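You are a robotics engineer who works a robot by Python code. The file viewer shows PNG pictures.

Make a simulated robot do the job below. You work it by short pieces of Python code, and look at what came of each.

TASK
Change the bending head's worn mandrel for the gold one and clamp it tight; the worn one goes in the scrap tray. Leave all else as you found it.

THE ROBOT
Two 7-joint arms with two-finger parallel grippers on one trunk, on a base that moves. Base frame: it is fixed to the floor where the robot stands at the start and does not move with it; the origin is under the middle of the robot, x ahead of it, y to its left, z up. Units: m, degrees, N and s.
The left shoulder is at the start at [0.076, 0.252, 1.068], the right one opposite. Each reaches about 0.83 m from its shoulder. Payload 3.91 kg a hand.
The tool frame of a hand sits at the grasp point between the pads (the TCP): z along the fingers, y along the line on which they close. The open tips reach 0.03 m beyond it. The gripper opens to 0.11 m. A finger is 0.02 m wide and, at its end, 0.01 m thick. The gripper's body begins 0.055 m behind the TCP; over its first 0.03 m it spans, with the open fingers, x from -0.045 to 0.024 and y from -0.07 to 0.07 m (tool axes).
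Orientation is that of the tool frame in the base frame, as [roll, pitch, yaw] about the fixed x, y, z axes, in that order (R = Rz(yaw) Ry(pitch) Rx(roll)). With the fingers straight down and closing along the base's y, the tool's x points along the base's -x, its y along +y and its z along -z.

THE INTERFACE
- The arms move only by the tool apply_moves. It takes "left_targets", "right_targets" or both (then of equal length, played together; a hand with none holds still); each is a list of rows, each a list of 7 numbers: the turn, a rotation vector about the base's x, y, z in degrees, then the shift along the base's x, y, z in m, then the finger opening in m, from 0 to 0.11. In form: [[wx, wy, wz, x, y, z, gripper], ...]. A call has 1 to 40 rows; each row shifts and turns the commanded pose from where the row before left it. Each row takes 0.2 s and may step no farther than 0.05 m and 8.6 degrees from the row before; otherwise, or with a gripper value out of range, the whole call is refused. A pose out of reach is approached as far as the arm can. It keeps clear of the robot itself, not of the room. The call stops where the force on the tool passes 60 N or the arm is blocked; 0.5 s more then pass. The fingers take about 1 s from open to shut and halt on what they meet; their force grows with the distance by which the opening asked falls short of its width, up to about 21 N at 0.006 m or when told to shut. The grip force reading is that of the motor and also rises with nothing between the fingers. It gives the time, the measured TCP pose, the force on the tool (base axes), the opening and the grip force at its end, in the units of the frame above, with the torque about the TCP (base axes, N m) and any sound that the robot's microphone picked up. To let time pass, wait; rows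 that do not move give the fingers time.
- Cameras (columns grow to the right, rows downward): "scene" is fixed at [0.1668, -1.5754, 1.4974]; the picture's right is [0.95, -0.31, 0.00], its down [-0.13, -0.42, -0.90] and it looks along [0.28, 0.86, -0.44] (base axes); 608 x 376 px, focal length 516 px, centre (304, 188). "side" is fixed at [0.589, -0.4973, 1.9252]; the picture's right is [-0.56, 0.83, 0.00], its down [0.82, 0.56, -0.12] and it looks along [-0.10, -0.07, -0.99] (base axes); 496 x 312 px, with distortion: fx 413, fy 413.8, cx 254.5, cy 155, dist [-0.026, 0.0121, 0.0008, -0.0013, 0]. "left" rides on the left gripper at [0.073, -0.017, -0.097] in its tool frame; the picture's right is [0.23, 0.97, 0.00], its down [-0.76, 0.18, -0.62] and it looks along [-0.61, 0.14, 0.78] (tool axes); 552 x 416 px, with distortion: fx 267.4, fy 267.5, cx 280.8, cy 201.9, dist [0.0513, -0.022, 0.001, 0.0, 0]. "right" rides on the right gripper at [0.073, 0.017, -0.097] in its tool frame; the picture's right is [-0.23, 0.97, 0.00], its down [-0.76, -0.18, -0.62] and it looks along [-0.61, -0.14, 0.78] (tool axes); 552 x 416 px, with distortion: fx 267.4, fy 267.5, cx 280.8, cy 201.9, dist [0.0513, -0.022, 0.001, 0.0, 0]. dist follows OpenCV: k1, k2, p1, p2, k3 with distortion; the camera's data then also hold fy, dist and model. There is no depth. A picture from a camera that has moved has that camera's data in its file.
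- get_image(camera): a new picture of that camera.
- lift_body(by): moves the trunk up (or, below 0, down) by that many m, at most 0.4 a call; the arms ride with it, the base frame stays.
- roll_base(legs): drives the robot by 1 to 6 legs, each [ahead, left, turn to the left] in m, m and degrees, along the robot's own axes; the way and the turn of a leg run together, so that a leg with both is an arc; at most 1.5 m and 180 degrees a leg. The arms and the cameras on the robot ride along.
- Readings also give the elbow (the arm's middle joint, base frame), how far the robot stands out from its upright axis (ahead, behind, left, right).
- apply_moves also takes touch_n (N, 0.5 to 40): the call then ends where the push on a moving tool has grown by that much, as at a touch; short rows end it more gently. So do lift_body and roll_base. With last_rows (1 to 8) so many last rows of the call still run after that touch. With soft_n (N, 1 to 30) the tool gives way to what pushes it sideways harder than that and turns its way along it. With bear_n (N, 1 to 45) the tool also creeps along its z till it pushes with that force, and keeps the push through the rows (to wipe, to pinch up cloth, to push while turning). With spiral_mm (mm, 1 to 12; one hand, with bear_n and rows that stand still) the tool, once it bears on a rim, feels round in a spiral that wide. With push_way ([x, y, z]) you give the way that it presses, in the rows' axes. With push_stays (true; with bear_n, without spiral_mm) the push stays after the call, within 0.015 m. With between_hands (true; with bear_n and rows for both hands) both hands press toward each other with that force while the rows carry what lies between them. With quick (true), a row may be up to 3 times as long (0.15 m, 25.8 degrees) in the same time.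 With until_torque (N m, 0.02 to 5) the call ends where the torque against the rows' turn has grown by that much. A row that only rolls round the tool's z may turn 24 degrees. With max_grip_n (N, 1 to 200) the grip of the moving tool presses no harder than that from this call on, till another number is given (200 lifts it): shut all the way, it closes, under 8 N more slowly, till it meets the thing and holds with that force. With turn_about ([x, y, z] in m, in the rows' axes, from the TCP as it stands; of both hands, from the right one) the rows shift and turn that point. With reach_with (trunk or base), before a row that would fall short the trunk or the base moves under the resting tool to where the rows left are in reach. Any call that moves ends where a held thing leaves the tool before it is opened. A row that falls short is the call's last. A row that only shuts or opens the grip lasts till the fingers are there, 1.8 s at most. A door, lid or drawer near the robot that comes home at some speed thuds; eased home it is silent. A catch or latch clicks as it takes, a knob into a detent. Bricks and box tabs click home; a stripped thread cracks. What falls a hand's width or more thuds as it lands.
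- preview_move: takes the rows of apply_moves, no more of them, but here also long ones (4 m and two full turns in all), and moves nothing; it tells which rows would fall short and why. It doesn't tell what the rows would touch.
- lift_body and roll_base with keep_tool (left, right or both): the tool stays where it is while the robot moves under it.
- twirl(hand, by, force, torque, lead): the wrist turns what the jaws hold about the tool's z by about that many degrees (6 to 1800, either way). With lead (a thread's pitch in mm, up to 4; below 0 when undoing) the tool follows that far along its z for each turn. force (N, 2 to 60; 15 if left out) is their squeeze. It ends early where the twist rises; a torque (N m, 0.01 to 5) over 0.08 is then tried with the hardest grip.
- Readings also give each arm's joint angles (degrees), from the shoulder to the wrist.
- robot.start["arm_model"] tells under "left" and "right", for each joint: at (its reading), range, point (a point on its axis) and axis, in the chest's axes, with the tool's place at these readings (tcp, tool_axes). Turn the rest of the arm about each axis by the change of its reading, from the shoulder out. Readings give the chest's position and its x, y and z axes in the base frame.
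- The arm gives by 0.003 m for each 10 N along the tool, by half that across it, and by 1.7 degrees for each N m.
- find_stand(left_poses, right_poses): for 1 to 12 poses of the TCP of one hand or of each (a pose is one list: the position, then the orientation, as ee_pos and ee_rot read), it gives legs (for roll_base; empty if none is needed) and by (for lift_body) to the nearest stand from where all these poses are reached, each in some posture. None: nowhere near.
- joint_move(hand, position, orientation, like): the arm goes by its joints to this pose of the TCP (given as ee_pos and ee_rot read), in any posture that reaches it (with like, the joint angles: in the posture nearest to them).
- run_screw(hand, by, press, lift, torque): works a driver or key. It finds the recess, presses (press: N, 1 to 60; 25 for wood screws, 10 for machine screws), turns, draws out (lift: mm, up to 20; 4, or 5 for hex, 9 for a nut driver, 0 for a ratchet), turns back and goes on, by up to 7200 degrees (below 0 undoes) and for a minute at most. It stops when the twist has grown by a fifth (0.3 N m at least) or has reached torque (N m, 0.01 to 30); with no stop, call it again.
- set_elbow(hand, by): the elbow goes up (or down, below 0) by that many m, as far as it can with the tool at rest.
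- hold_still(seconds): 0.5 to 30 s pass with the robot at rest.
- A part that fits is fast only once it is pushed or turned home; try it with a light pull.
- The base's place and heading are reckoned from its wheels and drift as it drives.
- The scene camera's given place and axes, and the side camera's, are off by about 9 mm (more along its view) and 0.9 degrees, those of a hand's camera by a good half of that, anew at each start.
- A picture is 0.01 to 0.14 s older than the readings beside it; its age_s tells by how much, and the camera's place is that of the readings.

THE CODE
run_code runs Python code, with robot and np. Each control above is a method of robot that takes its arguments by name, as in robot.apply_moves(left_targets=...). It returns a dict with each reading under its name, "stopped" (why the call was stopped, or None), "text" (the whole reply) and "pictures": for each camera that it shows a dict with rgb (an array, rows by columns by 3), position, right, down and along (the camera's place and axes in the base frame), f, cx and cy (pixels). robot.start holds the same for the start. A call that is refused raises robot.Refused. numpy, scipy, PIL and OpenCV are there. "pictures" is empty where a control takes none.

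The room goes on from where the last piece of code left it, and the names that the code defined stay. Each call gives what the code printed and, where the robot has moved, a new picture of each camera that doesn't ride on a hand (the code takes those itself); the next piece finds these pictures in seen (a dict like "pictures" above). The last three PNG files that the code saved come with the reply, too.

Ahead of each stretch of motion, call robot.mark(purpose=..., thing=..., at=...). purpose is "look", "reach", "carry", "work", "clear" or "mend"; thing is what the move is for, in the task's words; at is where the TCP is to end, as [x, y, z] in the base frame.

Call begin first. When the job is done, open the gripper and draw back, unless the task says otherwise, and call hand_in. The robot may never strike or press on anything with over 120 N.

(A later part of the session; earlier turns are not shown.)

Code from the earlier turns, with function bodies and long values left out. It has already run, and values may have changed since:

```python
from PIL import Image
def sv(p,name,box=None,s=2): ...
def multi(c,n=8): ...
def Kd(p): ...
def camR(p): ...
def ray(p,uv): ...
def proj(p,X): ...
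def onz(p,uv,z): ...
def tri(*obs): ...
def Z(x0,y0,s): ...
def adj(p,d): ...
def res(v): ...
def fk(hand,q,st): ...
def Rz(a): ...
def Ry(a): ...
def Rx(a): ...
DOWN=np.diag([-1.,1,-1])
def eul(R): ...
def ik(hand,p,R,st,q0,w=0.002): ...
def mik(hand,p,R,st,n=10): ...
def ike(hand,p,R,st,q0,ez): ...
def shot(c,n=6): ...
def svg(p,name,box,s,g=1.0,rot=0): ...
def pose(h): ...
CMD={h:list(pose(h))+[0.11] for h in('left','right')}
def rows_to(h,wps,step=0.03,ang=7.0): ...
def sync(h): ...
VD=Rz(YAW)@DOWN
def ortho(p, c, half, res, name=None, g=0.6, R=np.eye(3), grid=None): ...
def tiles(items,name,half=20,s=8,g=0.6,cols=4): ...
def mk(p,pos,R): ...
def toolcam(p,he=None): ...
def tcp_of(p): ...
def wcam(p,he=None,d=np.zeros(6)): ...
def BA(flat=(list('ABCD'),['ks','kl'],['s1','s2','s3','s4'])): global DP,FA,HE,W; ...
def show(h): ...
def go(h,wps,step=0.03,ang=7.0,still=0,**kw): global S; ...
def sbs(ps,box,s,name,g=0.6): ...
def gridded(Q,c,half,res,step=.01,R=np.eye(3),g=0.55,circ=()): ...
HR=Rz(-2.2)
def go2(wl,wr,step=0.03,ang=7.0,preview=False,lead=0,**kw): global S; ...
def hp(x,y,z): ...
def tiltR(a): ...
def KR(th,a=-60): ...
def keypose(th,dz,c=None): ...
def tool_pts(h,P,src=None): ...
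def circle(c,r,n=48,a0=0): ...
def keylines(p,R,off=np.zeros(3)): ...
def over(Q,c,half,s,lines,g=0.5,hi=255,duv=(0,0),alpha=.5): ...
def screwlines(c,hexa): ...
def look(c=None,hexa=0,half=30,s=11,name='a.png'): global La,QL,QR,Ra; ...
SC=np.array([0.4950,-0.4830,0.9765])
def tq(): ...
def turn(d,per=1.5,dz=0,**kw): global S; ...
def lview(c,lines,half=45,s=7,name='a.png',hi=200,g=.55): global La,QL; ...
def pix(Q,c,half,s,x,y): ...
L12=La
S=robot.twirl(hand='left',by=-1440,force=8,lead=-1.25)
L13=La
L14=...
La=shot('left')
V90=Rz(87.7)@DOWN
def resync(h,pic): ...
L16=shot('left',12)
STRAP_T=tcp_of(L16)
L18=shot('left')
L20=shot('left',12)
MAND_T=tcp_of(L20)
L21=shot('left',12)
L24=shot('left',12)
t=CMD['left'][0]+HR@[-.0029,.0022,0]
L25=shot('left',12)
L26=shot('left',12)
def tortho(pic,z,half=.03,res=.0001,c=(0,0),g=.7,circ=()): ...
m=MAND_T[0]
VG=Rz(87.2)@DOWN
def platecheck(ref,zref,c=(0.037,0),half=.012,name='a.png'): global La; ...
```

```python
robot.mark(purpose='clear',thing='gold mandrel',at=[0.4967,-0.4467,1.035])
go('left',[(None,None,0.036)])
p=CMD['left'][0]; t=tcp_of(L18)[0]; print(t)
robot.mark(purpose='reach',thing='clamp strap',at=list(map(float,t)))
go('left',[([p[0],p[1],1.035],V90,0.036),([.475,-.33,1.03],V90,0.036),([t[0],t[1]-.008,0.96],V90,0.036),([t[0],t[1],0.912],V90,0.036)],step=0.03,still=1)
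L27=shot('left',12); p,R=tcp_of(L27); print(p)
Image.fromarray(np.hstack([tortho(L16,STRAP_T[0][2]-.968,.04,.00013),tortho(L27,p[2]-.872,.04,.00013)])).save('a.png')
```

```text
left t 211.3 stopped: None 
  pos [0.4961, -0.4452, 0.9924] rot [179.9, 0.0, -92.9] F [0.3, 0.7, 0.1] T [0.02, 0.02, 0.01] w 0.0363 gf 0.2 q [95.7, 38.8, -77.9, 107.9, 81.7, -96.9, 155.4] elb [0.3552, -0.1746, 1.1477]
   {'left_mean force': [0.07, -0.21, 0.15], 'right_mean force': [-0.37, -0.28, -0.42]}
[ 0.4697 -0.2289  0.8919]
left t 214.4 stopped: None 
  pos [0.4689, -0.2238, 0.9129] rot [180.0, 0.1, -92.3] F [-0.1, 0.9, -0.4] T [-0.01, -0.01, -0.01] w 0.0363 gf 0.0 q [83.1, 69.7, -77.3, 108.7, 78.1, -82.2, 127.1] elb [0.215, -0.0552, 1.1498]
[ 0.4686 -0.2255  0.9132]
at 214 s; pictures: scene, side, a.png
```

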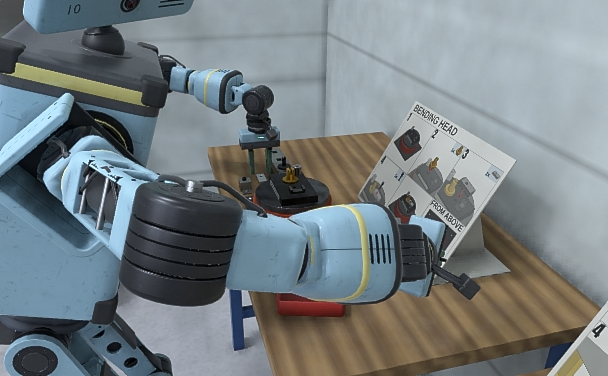

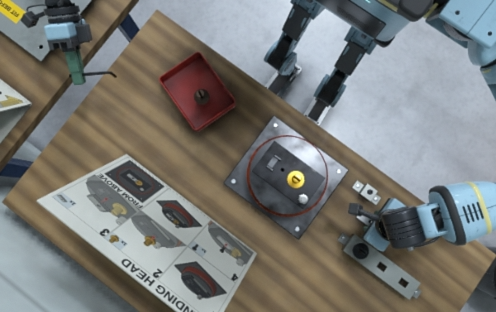

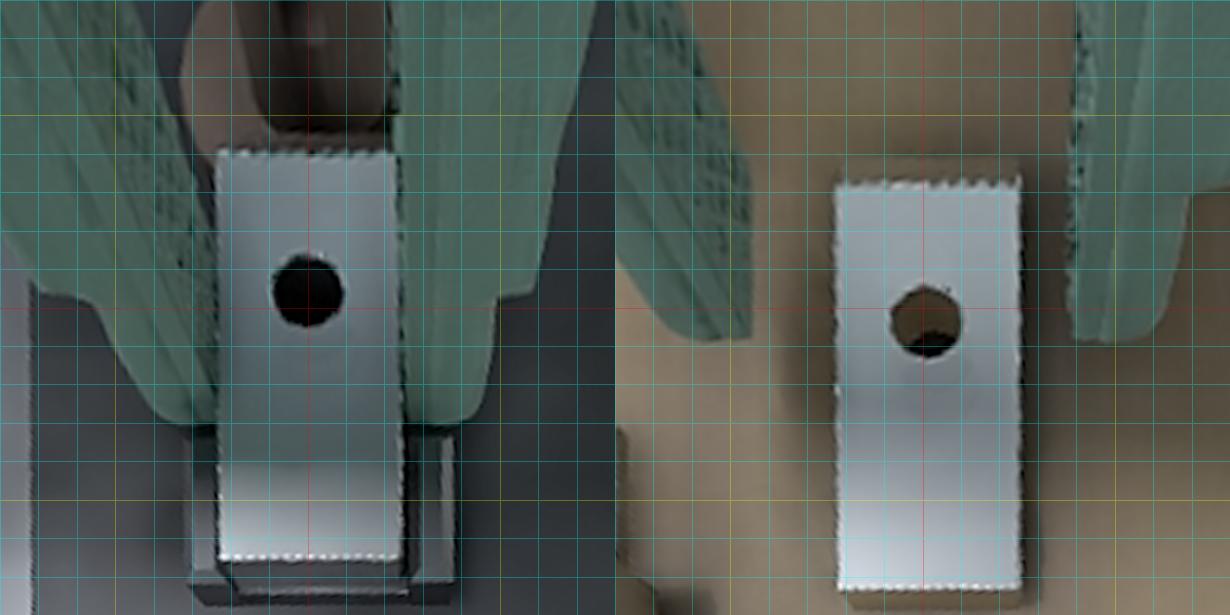

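```python
resync('left',L27); t=CMD['left'][0]+[.0005,-.0033,0]
go('left',[([t[0],t[1],0.903],None,0.035),([t[0],t[1],0.892],None,0.033)],step=0.006)
go('left',[(None,None,0.0)],max_grip_n=14,still=1)
L28=shot('left',12); m=STRAP_T[0]
robot.mark(purpose='carry',thing='clamp strap',at=list(map(float,m)))
go('left',[([t[0],t[1],0.91],None,0),([.47,-.24,0.96],None,0),([.472,-.33,1.035],None,0),([m[0]-.003,m[1]-.002,1.035],None,0),([m[0],m[1]-.002,1.018],None,0),([m[0],m[1],1.0],None,0)],step=0.028,still=2)
L29=shot('left',12); p,R=tcp_of(L29); print(p)
sbs([L16,L28,L29],(220,70,350,220),4,'b.png')
def strapcheck(pic):
    z=tcp_of(pic)[0][2]
    Image.fromarray(np.vstack([np.hstack([tortho(L16,STRAP_T[0][2]-.950,.03,.0001,c=(.035,0)),tortho(pic,z-.950,.03,.0001,c=(.035,0))]),np.hstack([tortho(q,STRAP_T[0][2]-.968,.03,.0001)[150:450] for q in(L16,pic)])])).save('a.png')
strapcheck(L29)
```

```text
left t 215.5 stopped: None 
  pos [0.4685, -0.2286, 0.8908] rot [179.9, 0.1, -92.3] F [-0.7, 0.7, -0.5] T [0.0, -0.02, 0.01] w 0.0332 gf 0.1 q [80.9, 68.3, -78.1, 107.4, 76.1, -79.9, 127.6] elb [0.2227, -0.0599, 1.1405]
left t 216.5 stopped: None 
  pos [0.4683, -0.2286, 0.8906] rot [180.0, 0.1, -92.3] F [-0.2, -0.2, 0.5] T [-0.01, -0.03, 0.02] w 0.0239 gf 12.7 q [80.8, 68.3, -78.1, 107.5, 76.1, -79.8, 127.7] elb [0.2227, -0.0599, 1.1405]
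   {'left_mean force': [0.09, 0.37, -0.11], 'right_mean force': [-0.09, 0.19, -0.02]}
left t 220.2 stopped: None 
  pos [0.4935, -0.486, 0.9973] rot [180.0, 0.1, -92.3] F [-1.0, 0.5, -0.8] T [0.01, 0.0, 0.01] w 0.0239 gf 12.3 q [96.2, 32.3, -77.5, 106.1, 81.4, -98.4, 160.2] elb [0.3732, -0.2049, 1.1451]
   {'left_mean force': [0.51, -0.32, -1.5], 'right_mean force': [0.28, -0.25, 0.09]}
[ 0.4931 -0.4871  0.9977]
at 220 s; pictures: scene, side, b.png, a.png
```

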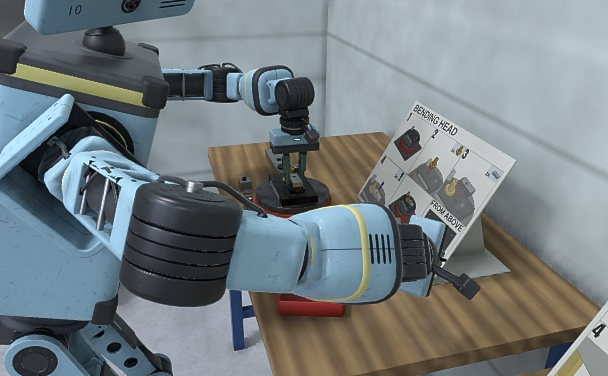

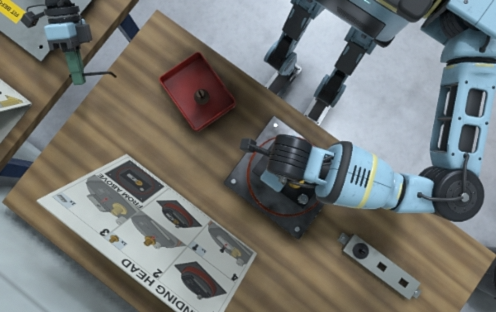

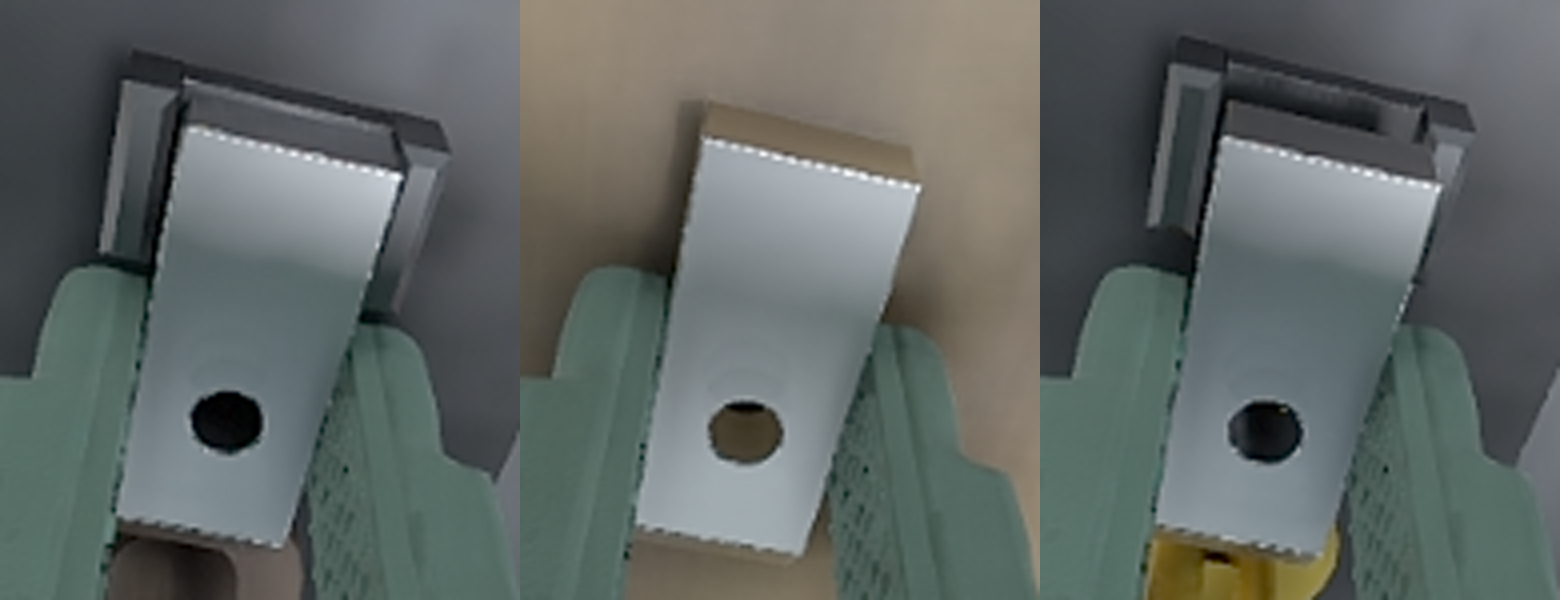

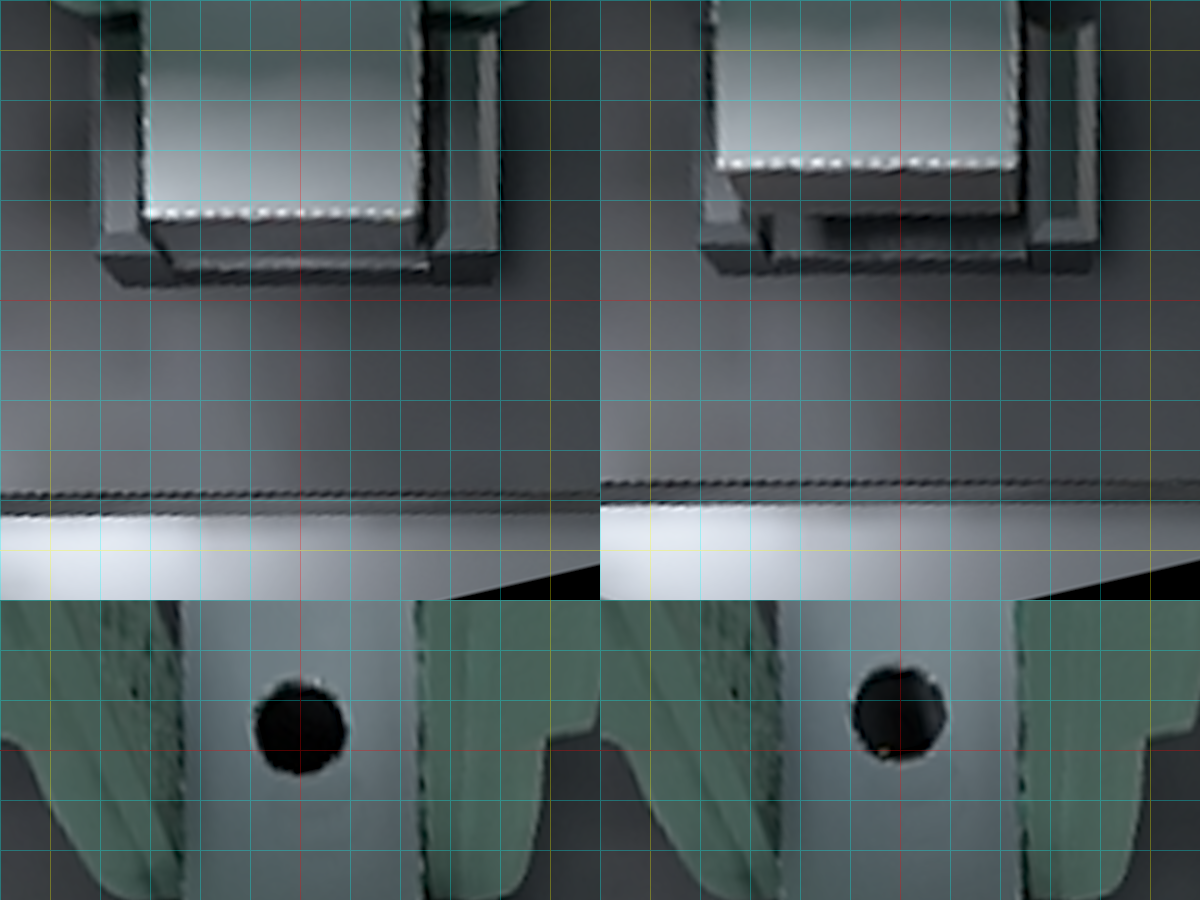

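```python
resync('left',L29)
go('left',[(CMD['left'][0]+[0,0,-.017],None,0)],step=0.0016,touch_n=3.5)
L30=shot('left',16); print(tcp_of(L30)[0]); sbs([L16,L30],(220,70,350,220),6,'b.png')
def strapcheck2(pic):
    z=STRAP_T[0][2]
    Image.fromarray(np.vstack([np.hstack([tortho(q,z-.950,.03,.0001,c=(.035,0))[100:550] for q in(L16,pic)]),np.hstack([tortho(q,z-.968,.03,.0001)[150:450] for q in(L16,pic)])])).save('a.png')
strapcheck2(L30)
```

```text
left t 223.0 stopped: stopped in row 11 (left hand): the force on the tool changed by as much as was asked; the commanded pose now lies on the row's line, as far along as the tool got 
  pos [0.4946, -0.4866, 0.9867] rot [180.0, 0.1, -92.3] F [-0.6, 0.0, 1.1] T [-0.01, 0.01, -0.03] w 0.0239 gf 12.3 q [95.1, 32.4, -78.0, 105.9, 80.1, -97.6, 160.0] elb [0.3733, -0.2035, 1.1395]
[ 0.4942 -0.4873  0.9867]
at 223 s; pictures: scene, side, b.png, a.png
```

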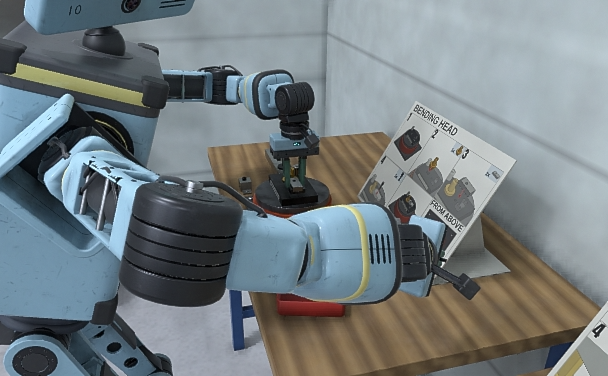

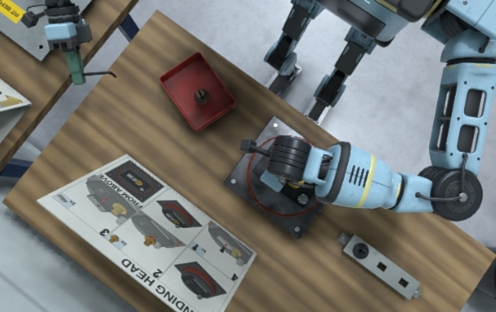

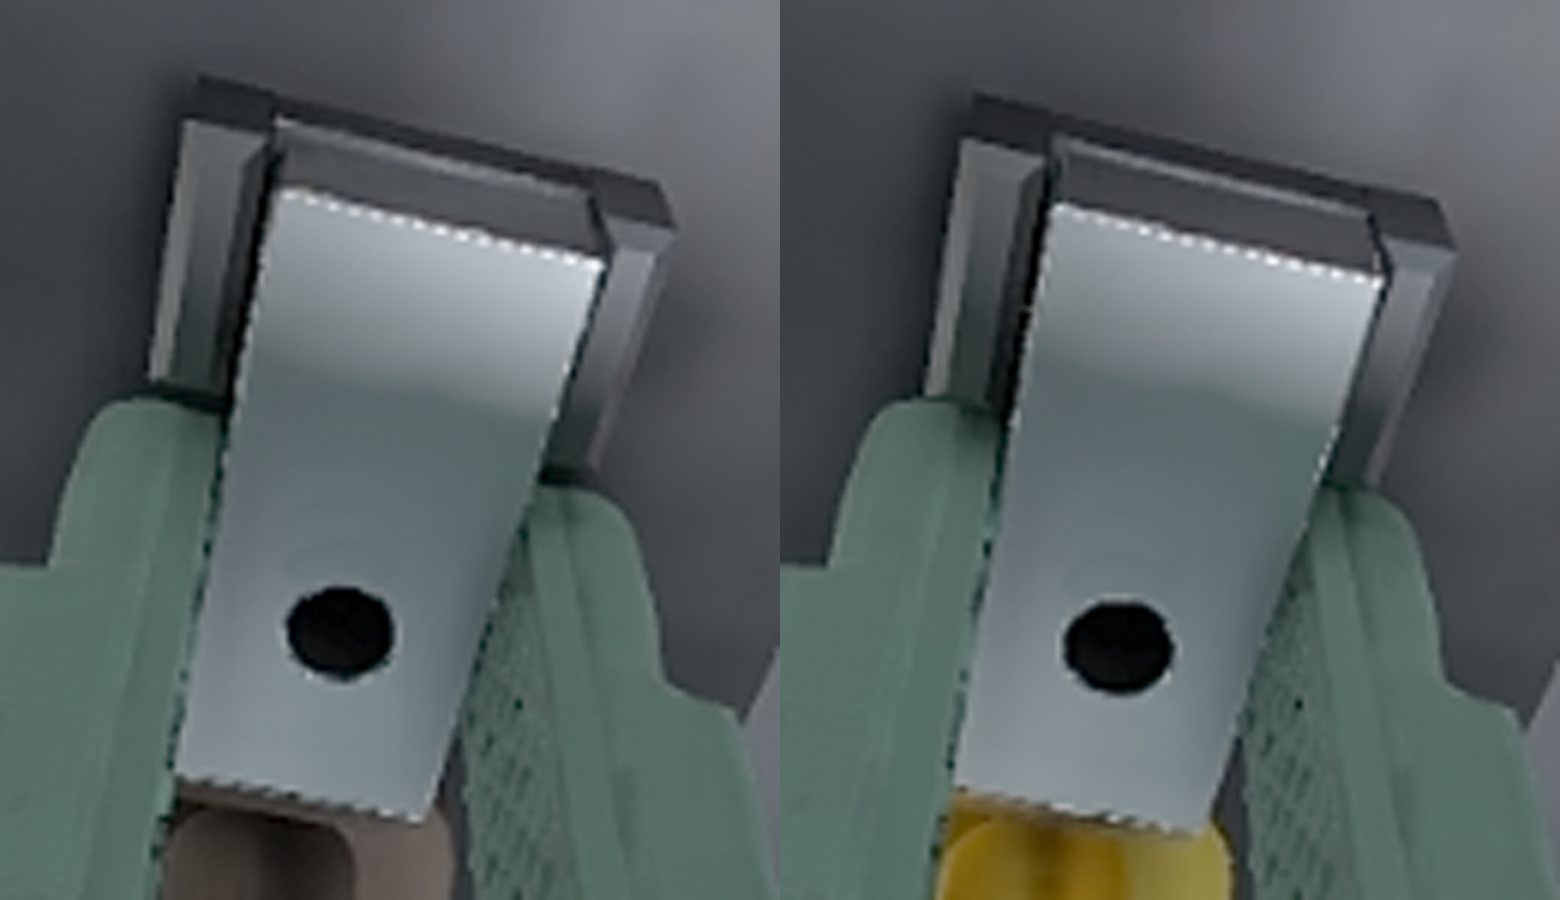

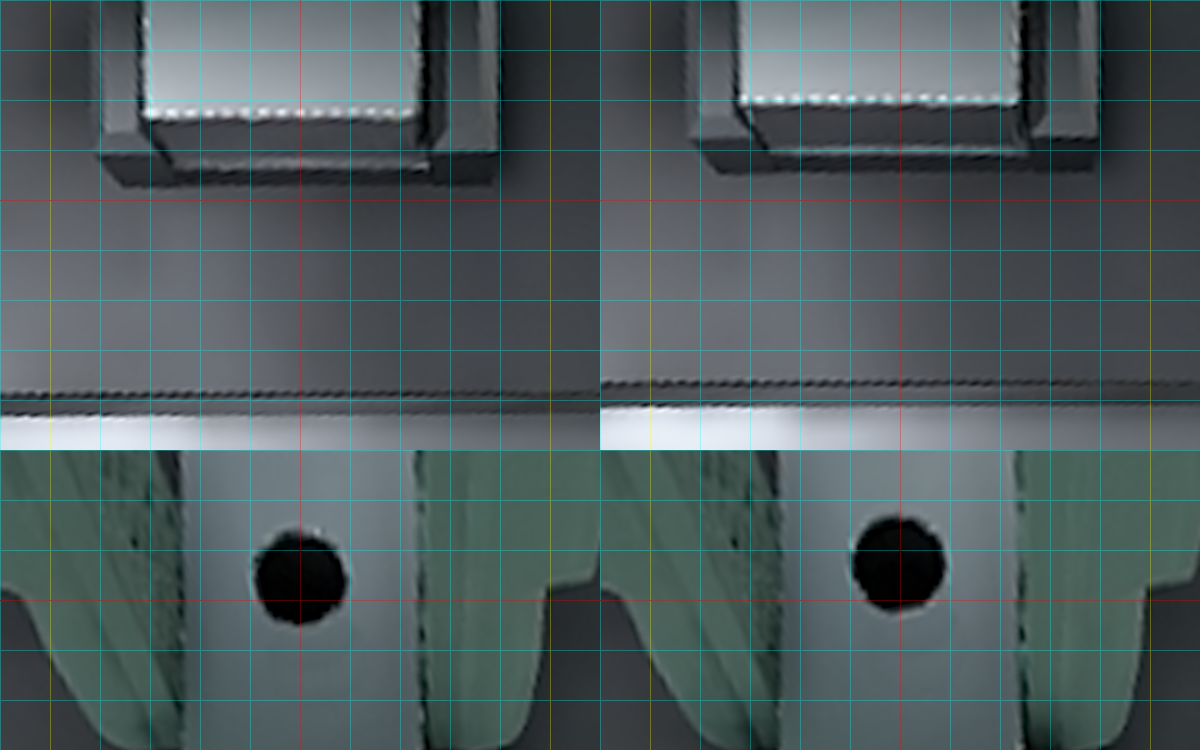

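```python
robot.mark(purpose='clear',thing='clamp strap',at=[0.494,-0.485,1.035])
go('left',[(None,None,0.034)])
resync('left',L30); p=CMD['left'][0]; t=np.array([0.4112,-0.2720,0.9188])
robot.mark(purpose='reach',thing='clamp screw',at=list(map(float,t)))
go('left',[([p[0],p[1]+.002,1.035],V90,0.034),([.43,-.33,1.025],Rz(20)@DOWN,0.028),([t[0],t[1],0.97],VD,0.024),([t[0],t[1],0.936],VD,0.024)],step=0.025,still=2)
L31=shot('left',12); p,R=tcp_of(L31); print(p)
Image.fromarray(tortho(L31,p[2]-.8968,.025,.00006,circ=[.0065],g=.55)).save('a.png')
```

```text
left t 223.5 stopped: None 
  pos [0.4946, -0.4866, 0.9866] rot [180.0, 0.1, -92.3] F [-0.4, 0.0, 0.3] T [0.01, -0.01, 0.0] w 0.034 gf 0.0 q [95.1, 32.4, -78.0, 105.9, 80.1, -97.6, 160.0] elb [0.3733, -0.2035, 1.1395]
   {'left_mean force': [-0.03, 0.24, 0.25], 'right_mean force': [-0.02, 0.04, -0.09]}
left t 227.6 stopped: None 
  pos [0.4118, -0.2719, 0.9357] rot [-180.0, 0.1, 177.8] F [-0.2, -0.6, 0.0] T [0.01, -0.01, 0.01] w 0.0247 gf 0.0 q [82.8, 72.7, -76.2, 125.0, 77.4, -85.3, 50.3] elb [0.1989, -0.0483, 1.156]
   {'left_mean force': [0.14, 0.16, -0.12], 'right_mean force': [-0.1, -0.02, 0.03]}
[ 0.4116 -0.2736  0.9356]
at 228 s; pictures: scene, side, a.png
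```

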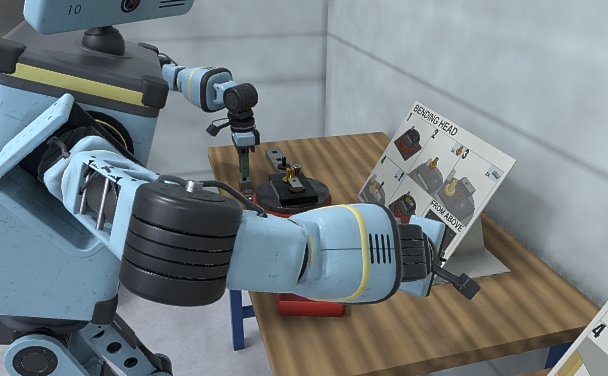

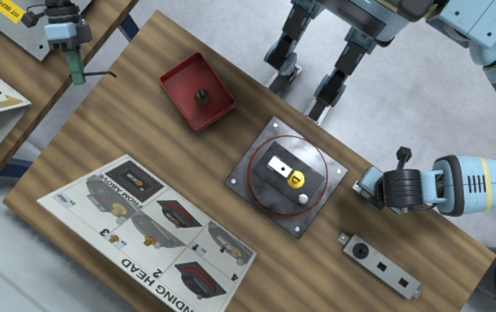

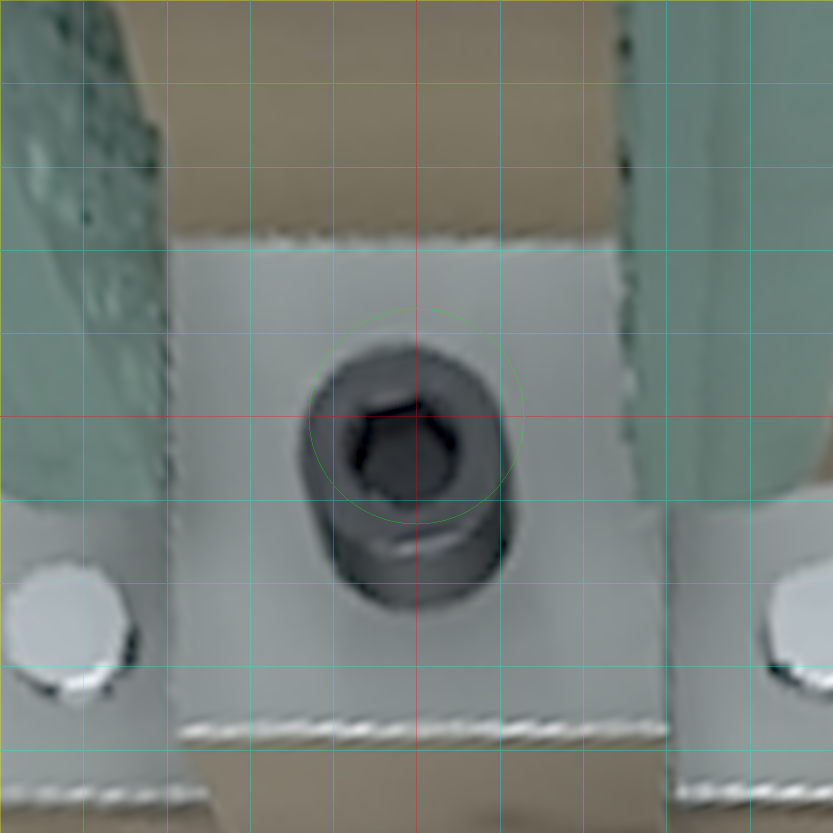

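```python
resync('left',L31)
go('left',[(CMD['left'][0]+[-.0018,.0007,-.011],None,0.022)],step=0.006)
go('left',[(CMD['left'][0]+[0,0,-.010],None,0.022)],step=0.0016,touch_n=2.5)
La=shot('left',12); Image.fromarray(tortho(La,.022,.025,.00006,circ=[.0065],g=.55)).save('a.png')
```

```text
left t 228.4 stopped: None 
  pos [0.4099, -0.2717, 0.9253] rot [-180.0, 0.2, 177.8] F [0.0, -0.3, 0.4] T [0.0, 0.0, 0.0] w 0.0221 gf 0.0 q [81.5, 72.7, -76.8, 124.9, 76.0, -83.9, 50.3] elb [0.2021, -0.0475, 1.1547]
left t 230.3 stopped: stopped in row 7 (left hand): the force on the tool changed by as much as was asked; the commanded pose now lies on the row's line, as far along as the tool got 
  pos [0.4091, -0.2707, 0.9188] rot [-180.0, 0.1, 177.8] F [0.5, -0.6, -0.3] T [-0.05, -0.01, -0.01] w 0.0221 gf 0.0 q [82.8, 72.7, -79.4, 124.6, 75.5, -82.5, 50.4] elb [0.203, -0.0485, 1.1523]
at 230 s; pictures: scene, side, a.png
```

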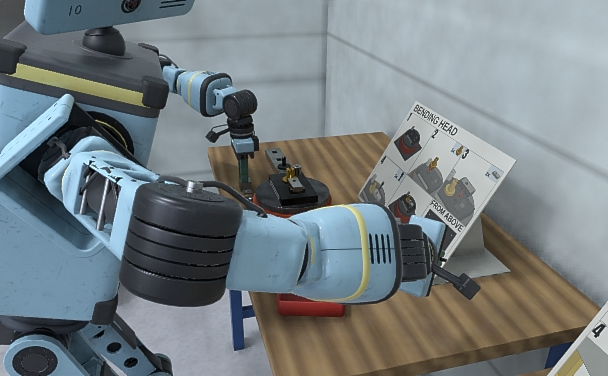

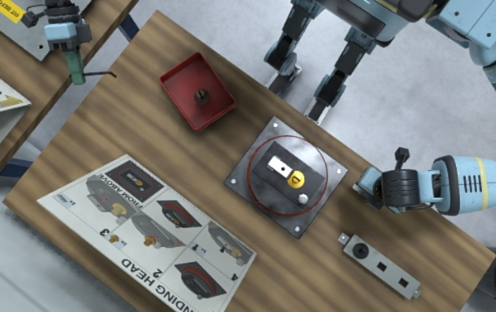

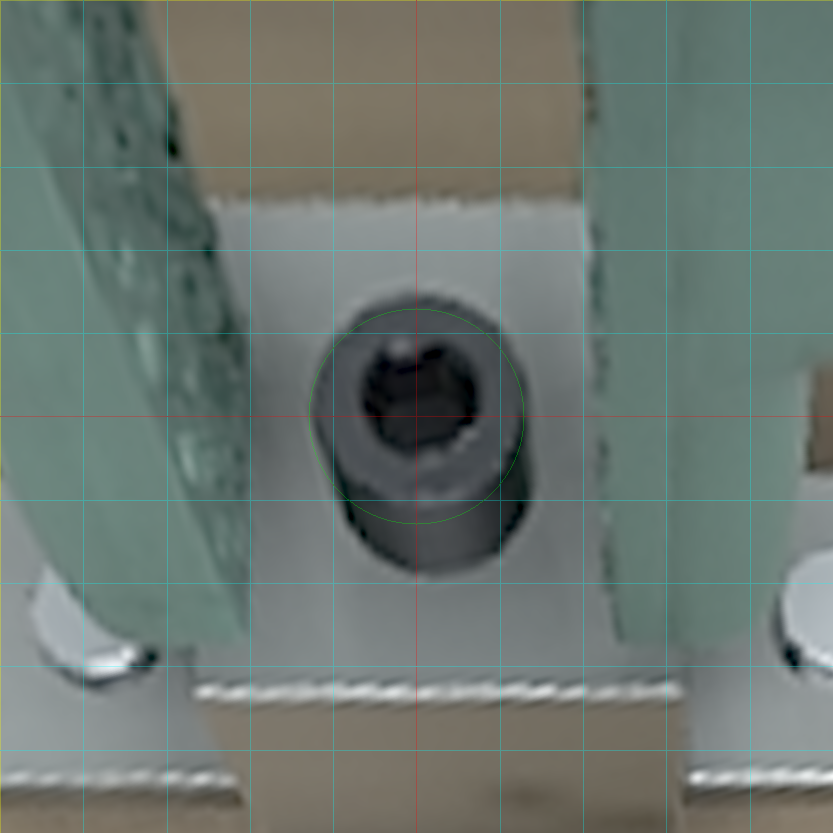

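```python
resync('left',La)
go('left',[(CMD['left'][0]+[.0008,-.0002,.0002],None,0.018)])
go('left',[(None,None,0.0)],max_grip_n=10,still=1)
L32=shot('left',12); p=CMD['left'][0]; t=np.array([0.4947,-0.4838,1.03])
robot.mark(purpose='carry',thing='clamp screw',at=[0.4947,-0.4838,1.005])
go('left',[(p+[0,0,0.03],None,0)],step=0.006)
if not S['stopped']:
    go('left',[([.413,-.28,1.0],VD,0),([.425,-.33,1.05],Rz(20)@DOWN,0),([.485,-.48,1.06],Rz(80)@DOWN,0),([t[0],t[1],1.048],V90,0),(t,V90,0)],step=0.022,still=2)
L33=shot('left',16); p,R=tcp_of(L33); print(p)
Image.fromarray(np.hstack([tortho(L33,.022,.02,.00006,circ=[.0065],g=.55),tortho(L33,p[2]-.968,.02,.00006,circ=[.0045],g=.55)])).save('a.png')
sbs([L14,L32,L33],(250,120,310,190),8,'b.png')
```

```text
left t 231.0 stopped: None 
  pos [0.4112, -0.2713, 0.9181] rot [-180.0, 0.1, 177.8] F [-0.2, 0.5, 0.0] T [-0.01, 0.01, -0.02] w 0.018 gf 0.0 q [82.8, 72.6, -79.3, 124.4, 75.5, -82.6, 50.4] elb [0.2033, -0.0462, 1.1549]
left t 232.3 stopped: None 
  pos [0.4113, -0.2714, 0.918] rot [-180.0, 0.2, 177.8] F [0.5, 0.1, -0.7] T [-0.02, 0.01, -0.01] w 0.0122 gf 7.0 q [82.8, 72.6, -79.3, 124.4, 75.5, -82.6, 50.4] elb [0.2014, -0.0501, 1.1559]
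   {'left_mean force': [-0.14, 0.0, 0.12], 'right_mean force': [-0.02, 0.09, -0.45]}
left t 233.7 stopped: None 
  pos [0.41, -0.2713, 0.9486] rot [179.9, 0.0, 177.8] F [-0.2, 0.4, 0.0] T [-0.01, 0.0, 0.02] w 0.0121 gf 10.5 q [85.4, 73.3, -76.7, 125.8, 79.4, -86.6, 50.3] elb [0.198, -0.043, 1.1624]
left t 238.0 stopped: None 
  pos [0.4961, -0.4838, 1.0289] rot [179.9, -0.1, -92.5] F [-0.5, -0.2, 0.2] T [0.0, 0.02, 0.01] w 0.0121 gf 10.5 q [100.2, 32.8, -77.1, 105.9, 85.4, -99.8, 160.0] elb [0.376, -0.2048, 1.1669]
   {'left_mean force': [0.28, -0.17, -0.32], 'right_mean force': [0.25, 0.19, -0.03]}
[ 0.4963 -0.4842  1.0293]
at 238 s; pictures: scene, side, a.png, b.png
```

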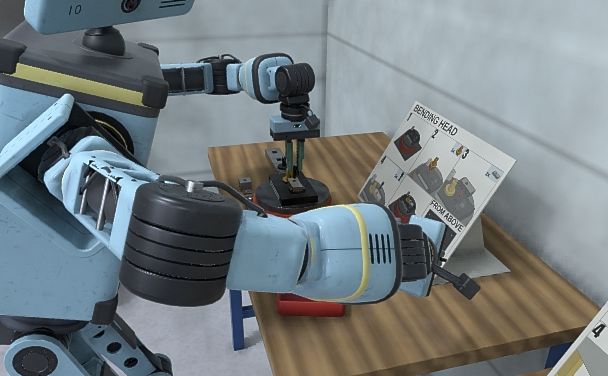

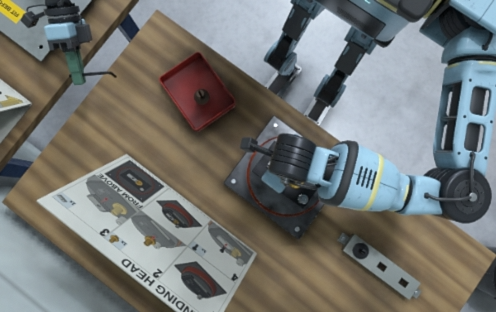

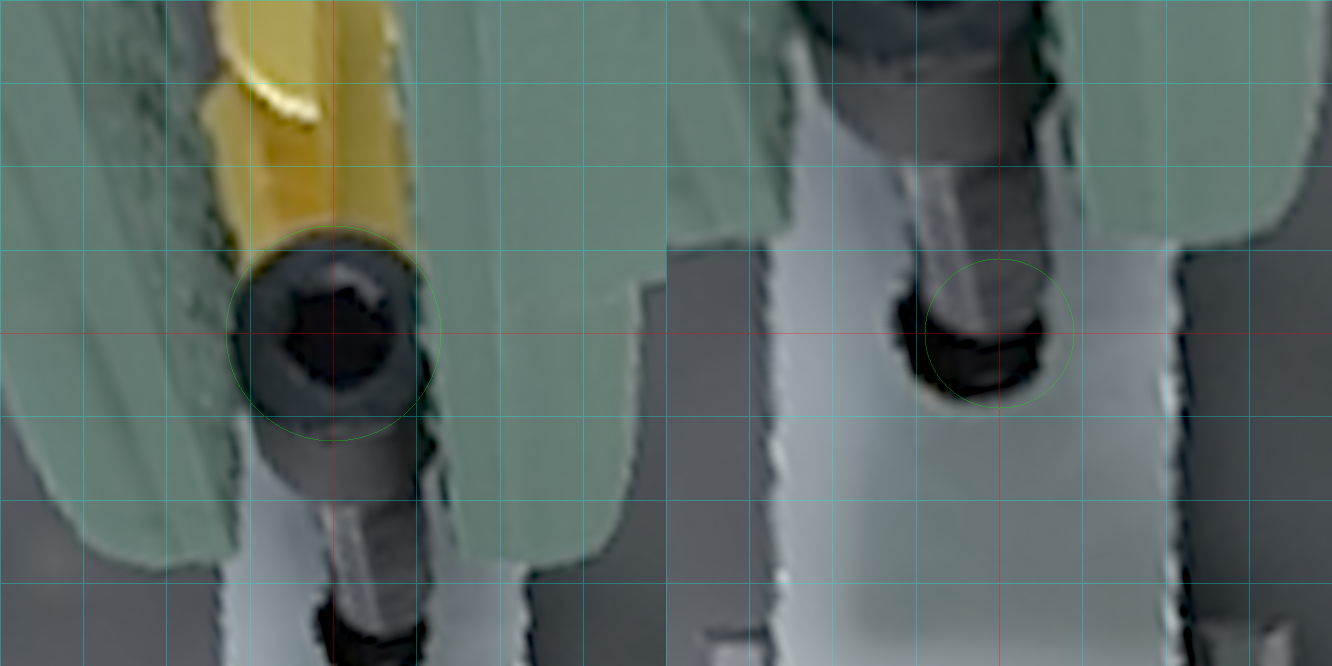

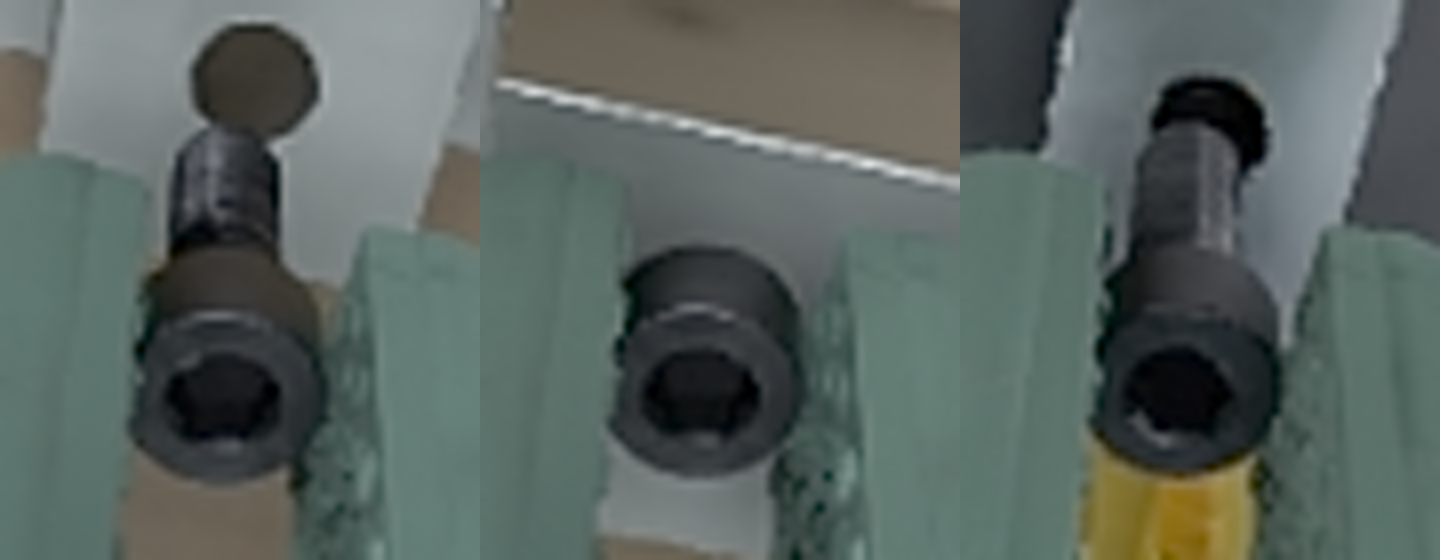

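```python
resync('left',L33)
go('left',[(CMD['left'][0]+[-.0019,.0006,-.003],None,0)],still=1)
La=shot('left',12); p,R=tcp_of(La); a=tortho(La,p[2]-.968,.02,.00006,circ=[.0045],g=.55)
go('left',[(CMD['left'][0]+[0,0,-.027],None,0)],step=0.0016,touch_n=2.0)
La=shot('left',12); p,R=tcp_of(La); print(p)
Image.fromarray(np.hstack([a,tortho(La,p[2]-.968,.02,.00006,circ=[.0045],g=.55)])).save('a.png'); sbs([L13,L33,La],(250,120,310,190),8,'b.png')
```

```text
left t 238.7 stopped: None 
  pos [0.4938, -0.4821, 1.0259] rot [179.9, -0.1, -92.6] F [-0.3, 0.1, -1.0] T [-0.03, -0.01, 0.02] w 0.0121 gf 9.8 q [99.9, 33.1, -77.2, 106.6, 85.2, -99.6, 160.3] elb [0.3741, -0.202, 1.1676]
left t 242.1 stopped: stopped in row 15 (left hand): the force on the tool changed by as much as was asked; the commanded pose now lies on the row's line, as far along as the tool got 
  pos [0.4945, -0.4815, 1.0058] rot [-179.7, -0.5, -92.6] F [1.1, -1.6, -2.2] T [-0.06, 0.0, -0.01] w 0.0123 gf 10.7 q [98.3, 33.6, -79.1, 106.7, 83.1, -96.8, 159.8] elb [0.3739, -0.2028, 1.1586]
[ 0.4946 -0.4829  1.0056]
at 242 s; pictures: scene, side, a.png, b.png
```

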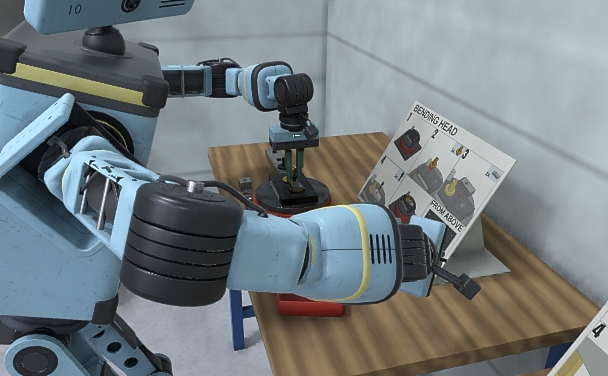

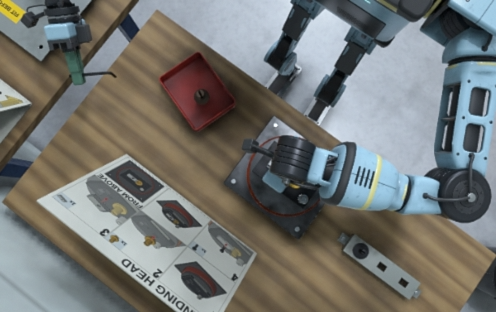

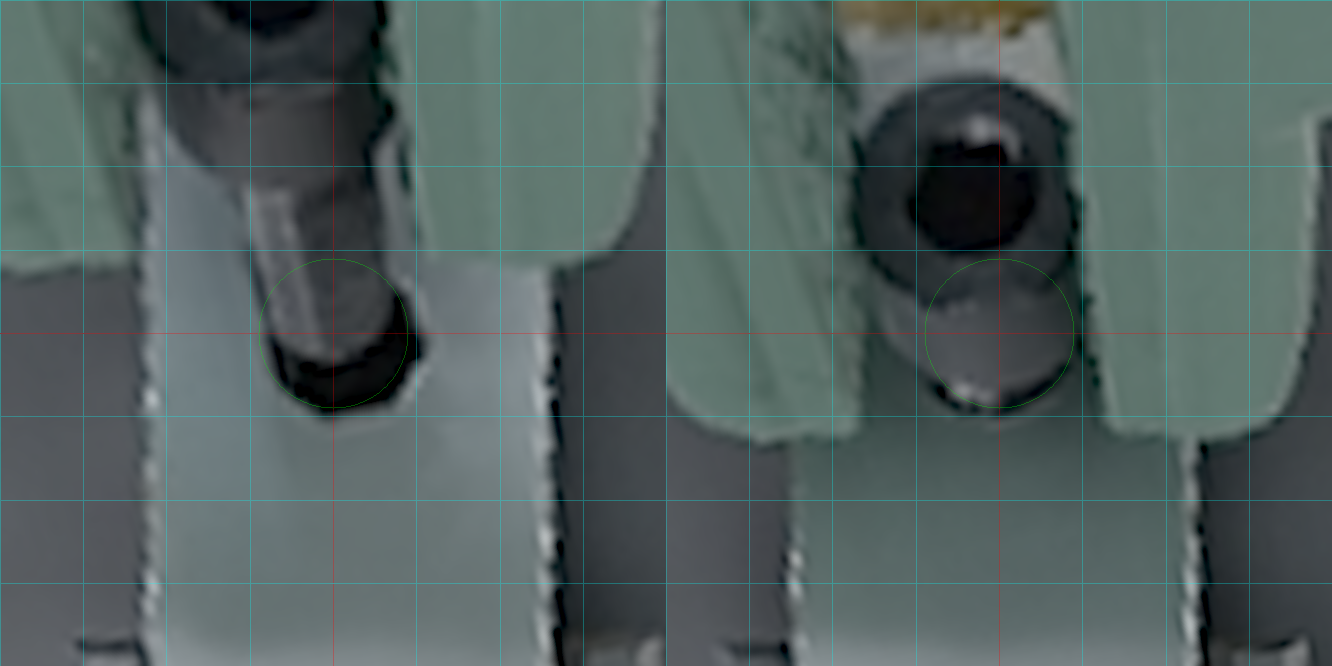

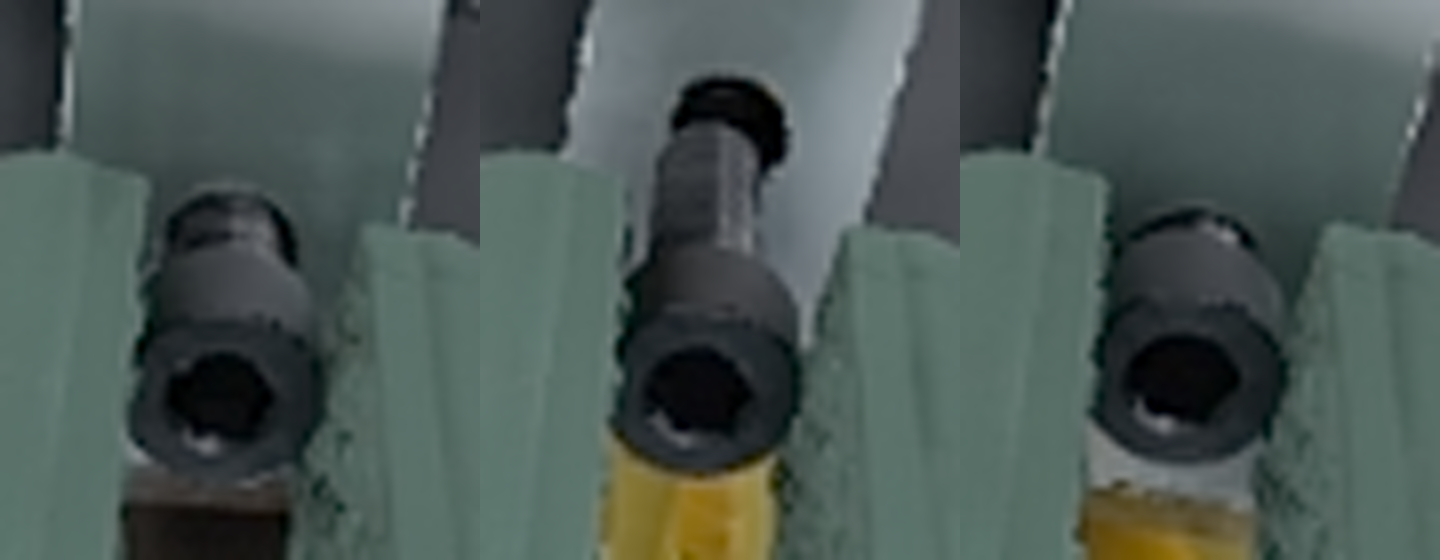

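```python
resync('left',La)
robot.mark(purpose='work',thing='clamp screw',at=[0.4947,-0.4838,0.999])
go('left',[(CMD['left'][0]+[.0003,-.0006,-.001],None,0)],still=2)
S=robot.twirl(hand='left',by=720,force=8,lead=1.25); show('left')
sync('left'); CMD['left'][2]=S['left_width'] if S['left_finger_force']<2 else 0.0
La=shot('left',12); p,R=tcp_of(La); print(p)
Image.fromarray(np.hstack([tortho(La,.022,.025,.00008,circ=[.0065],g=.55),tortho(La,p[2]-.968,.025,.00008,circ=[.0045],g=.55)])).save('a.png'); svg(La,'b.png',(180,60,380,270),5,.55)
```

```text
left t 242.8 stopped: None 
  pos [0.4947, -0.4817, 1.0058] rot [180.0, 0.1, -92.1] F [-0.3, -3.4, 0.1] T [-0.05, 0.0, -0.03] w 0.0123 gf 10.6 q [98.4, 33.2, -79.3, 106.2, 83.2, -97.2, 160.2] elb [0.3752, -0.2013, 1.1592]
   {'left_mean force': [-0.52, -2.84, -0.19], 'right_mean force': [-0.27, -0.21, -0.21]}
left t 268.4 stopped: None 
  pos [0.4955, -0.4823, 1.0028] rot [-179.8, 0.0, 87.1] F [1.1, 0.4, 0.2] T [-0.01, 0.0, 0.0] w 0.0213 gf 0.0 q [85.0, 29.2, -62.6, 106.1, 73.7, -109.6, -23.4] elb [0.3676, -0.2203, 1.0969]
   {'left_mean force': [-0.19, 0.04, 0.44], 'right_mean force': [0.0, -0.04, 0.26], 'fingers rolled': 720.0, 'strokes': 5}
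[ 0.4953 -0.4837  1.0026]
at 268 s; pictures: scene, side, a.png, b.png
```

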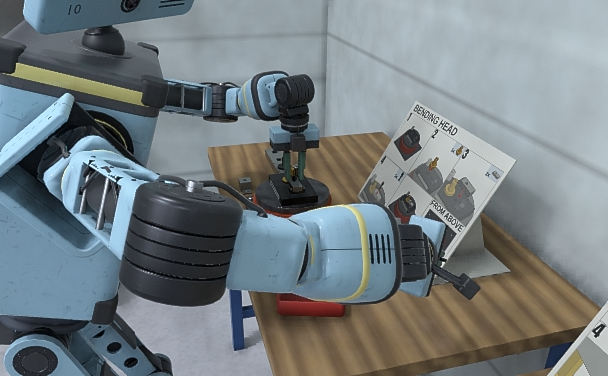

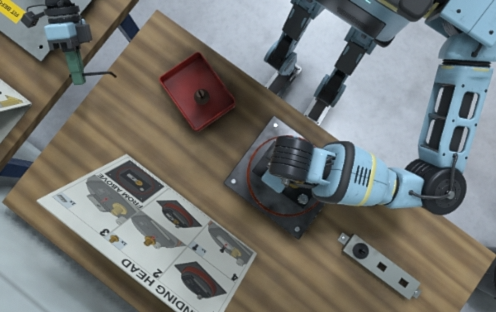

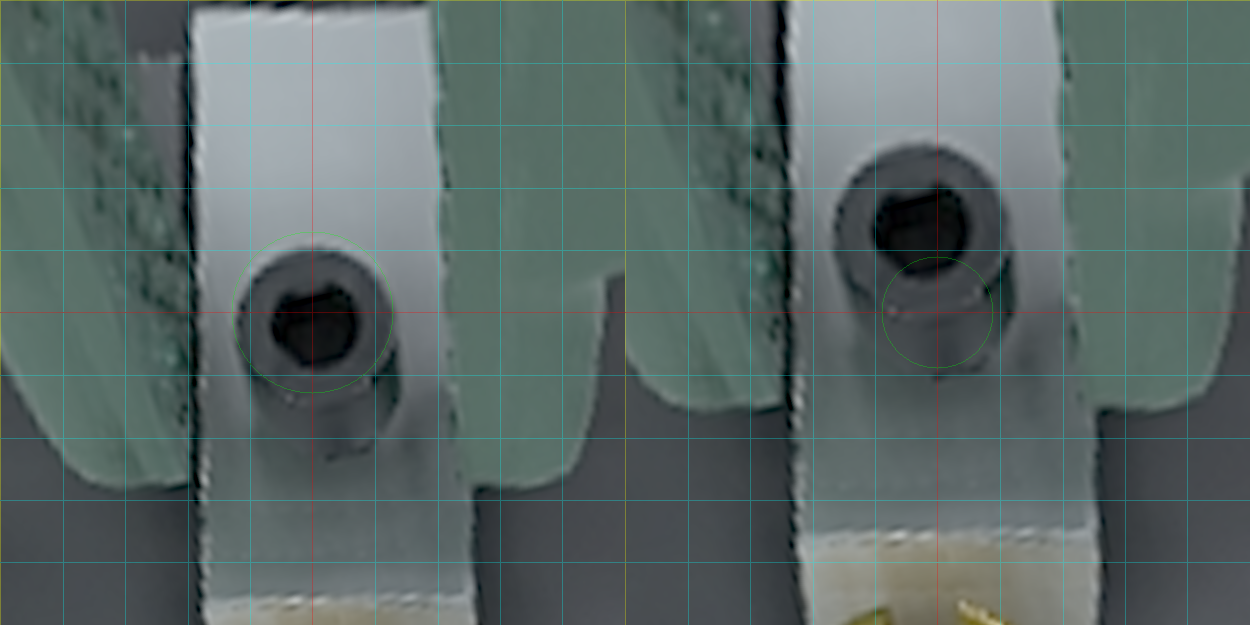

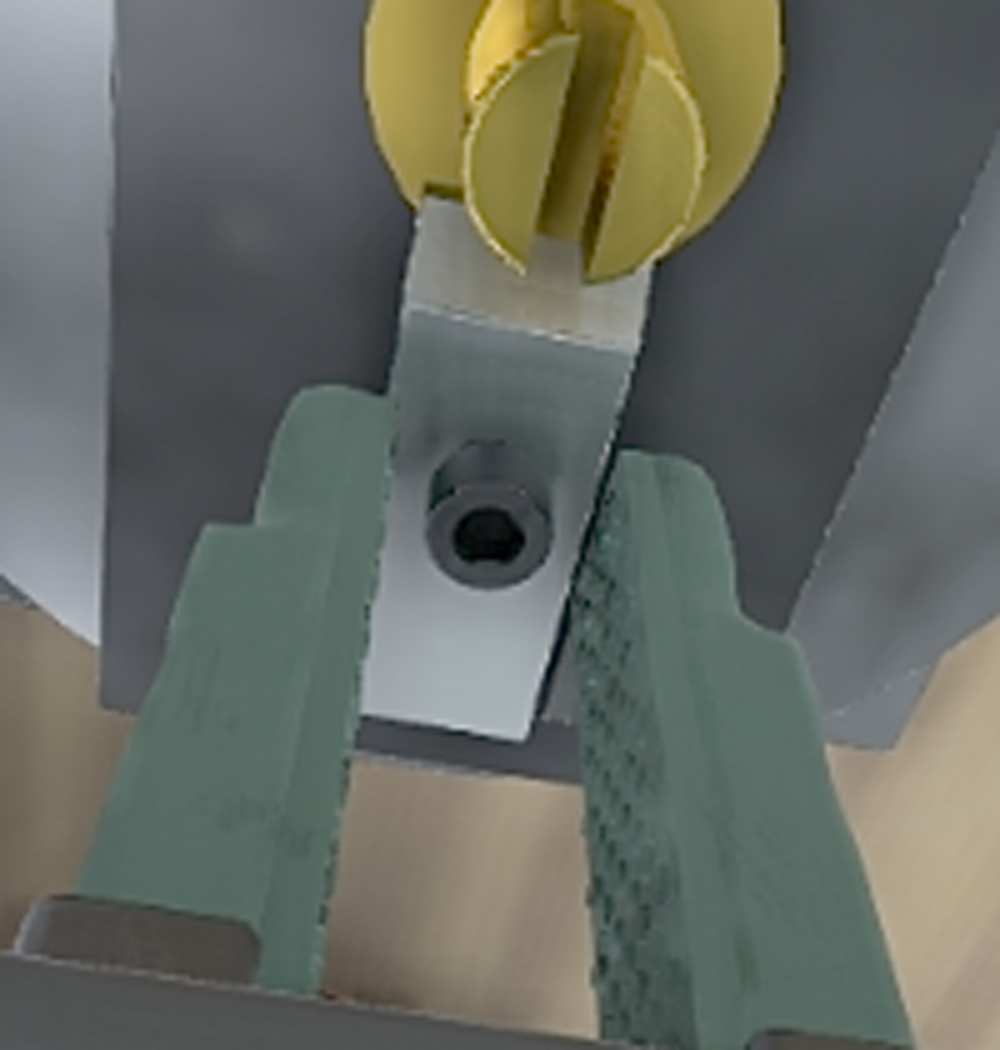

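```python
S=robot.twirl(hand='left',by=1440,force=10,lead=1.1); show('left')
sync('left'); CMD['left'][2]=S['left_width'] if S['left_finger_force']<2 else 0.0
La=shot('left',16); p,R=tcp_of(La); print(p); L34=La
Image.fromarray(np.hstack([gridded(wcam(q),SC,.025,.00008,step=.005,circ=[.0065]) for q in (L12,La)])).save('a.png'); svg(La,'b.png',(180,60,380,270),5,.55)
```

```text
left t 324.9 stopped: it turns too hard, or the strokes slip, at about 0.12 N m 
  pos [0.4945, -0.483, 0.9975] rot [180.0, 0.0, 146.2] F [-0.1, -0.6, -0.3] T [-0.02, 0.0, -0.03] w 0.0209 gf 0.0 q [79.3, 26.5, -55.9, 106.2, 68.3, -114.7, 33.8] elb [0.3597, -0.2317, 1.0716]
   {'left_mean force': [0.06, -0.01, -0.09], 'right_mean force': [0.05, -0.13, -0.5], 'fingers rolled': 1121.0, 'strokes': 10}
[ 0.4942 -0.484   0.9981]
at 325 s; pictures: scene, side, a.png, b.png
```

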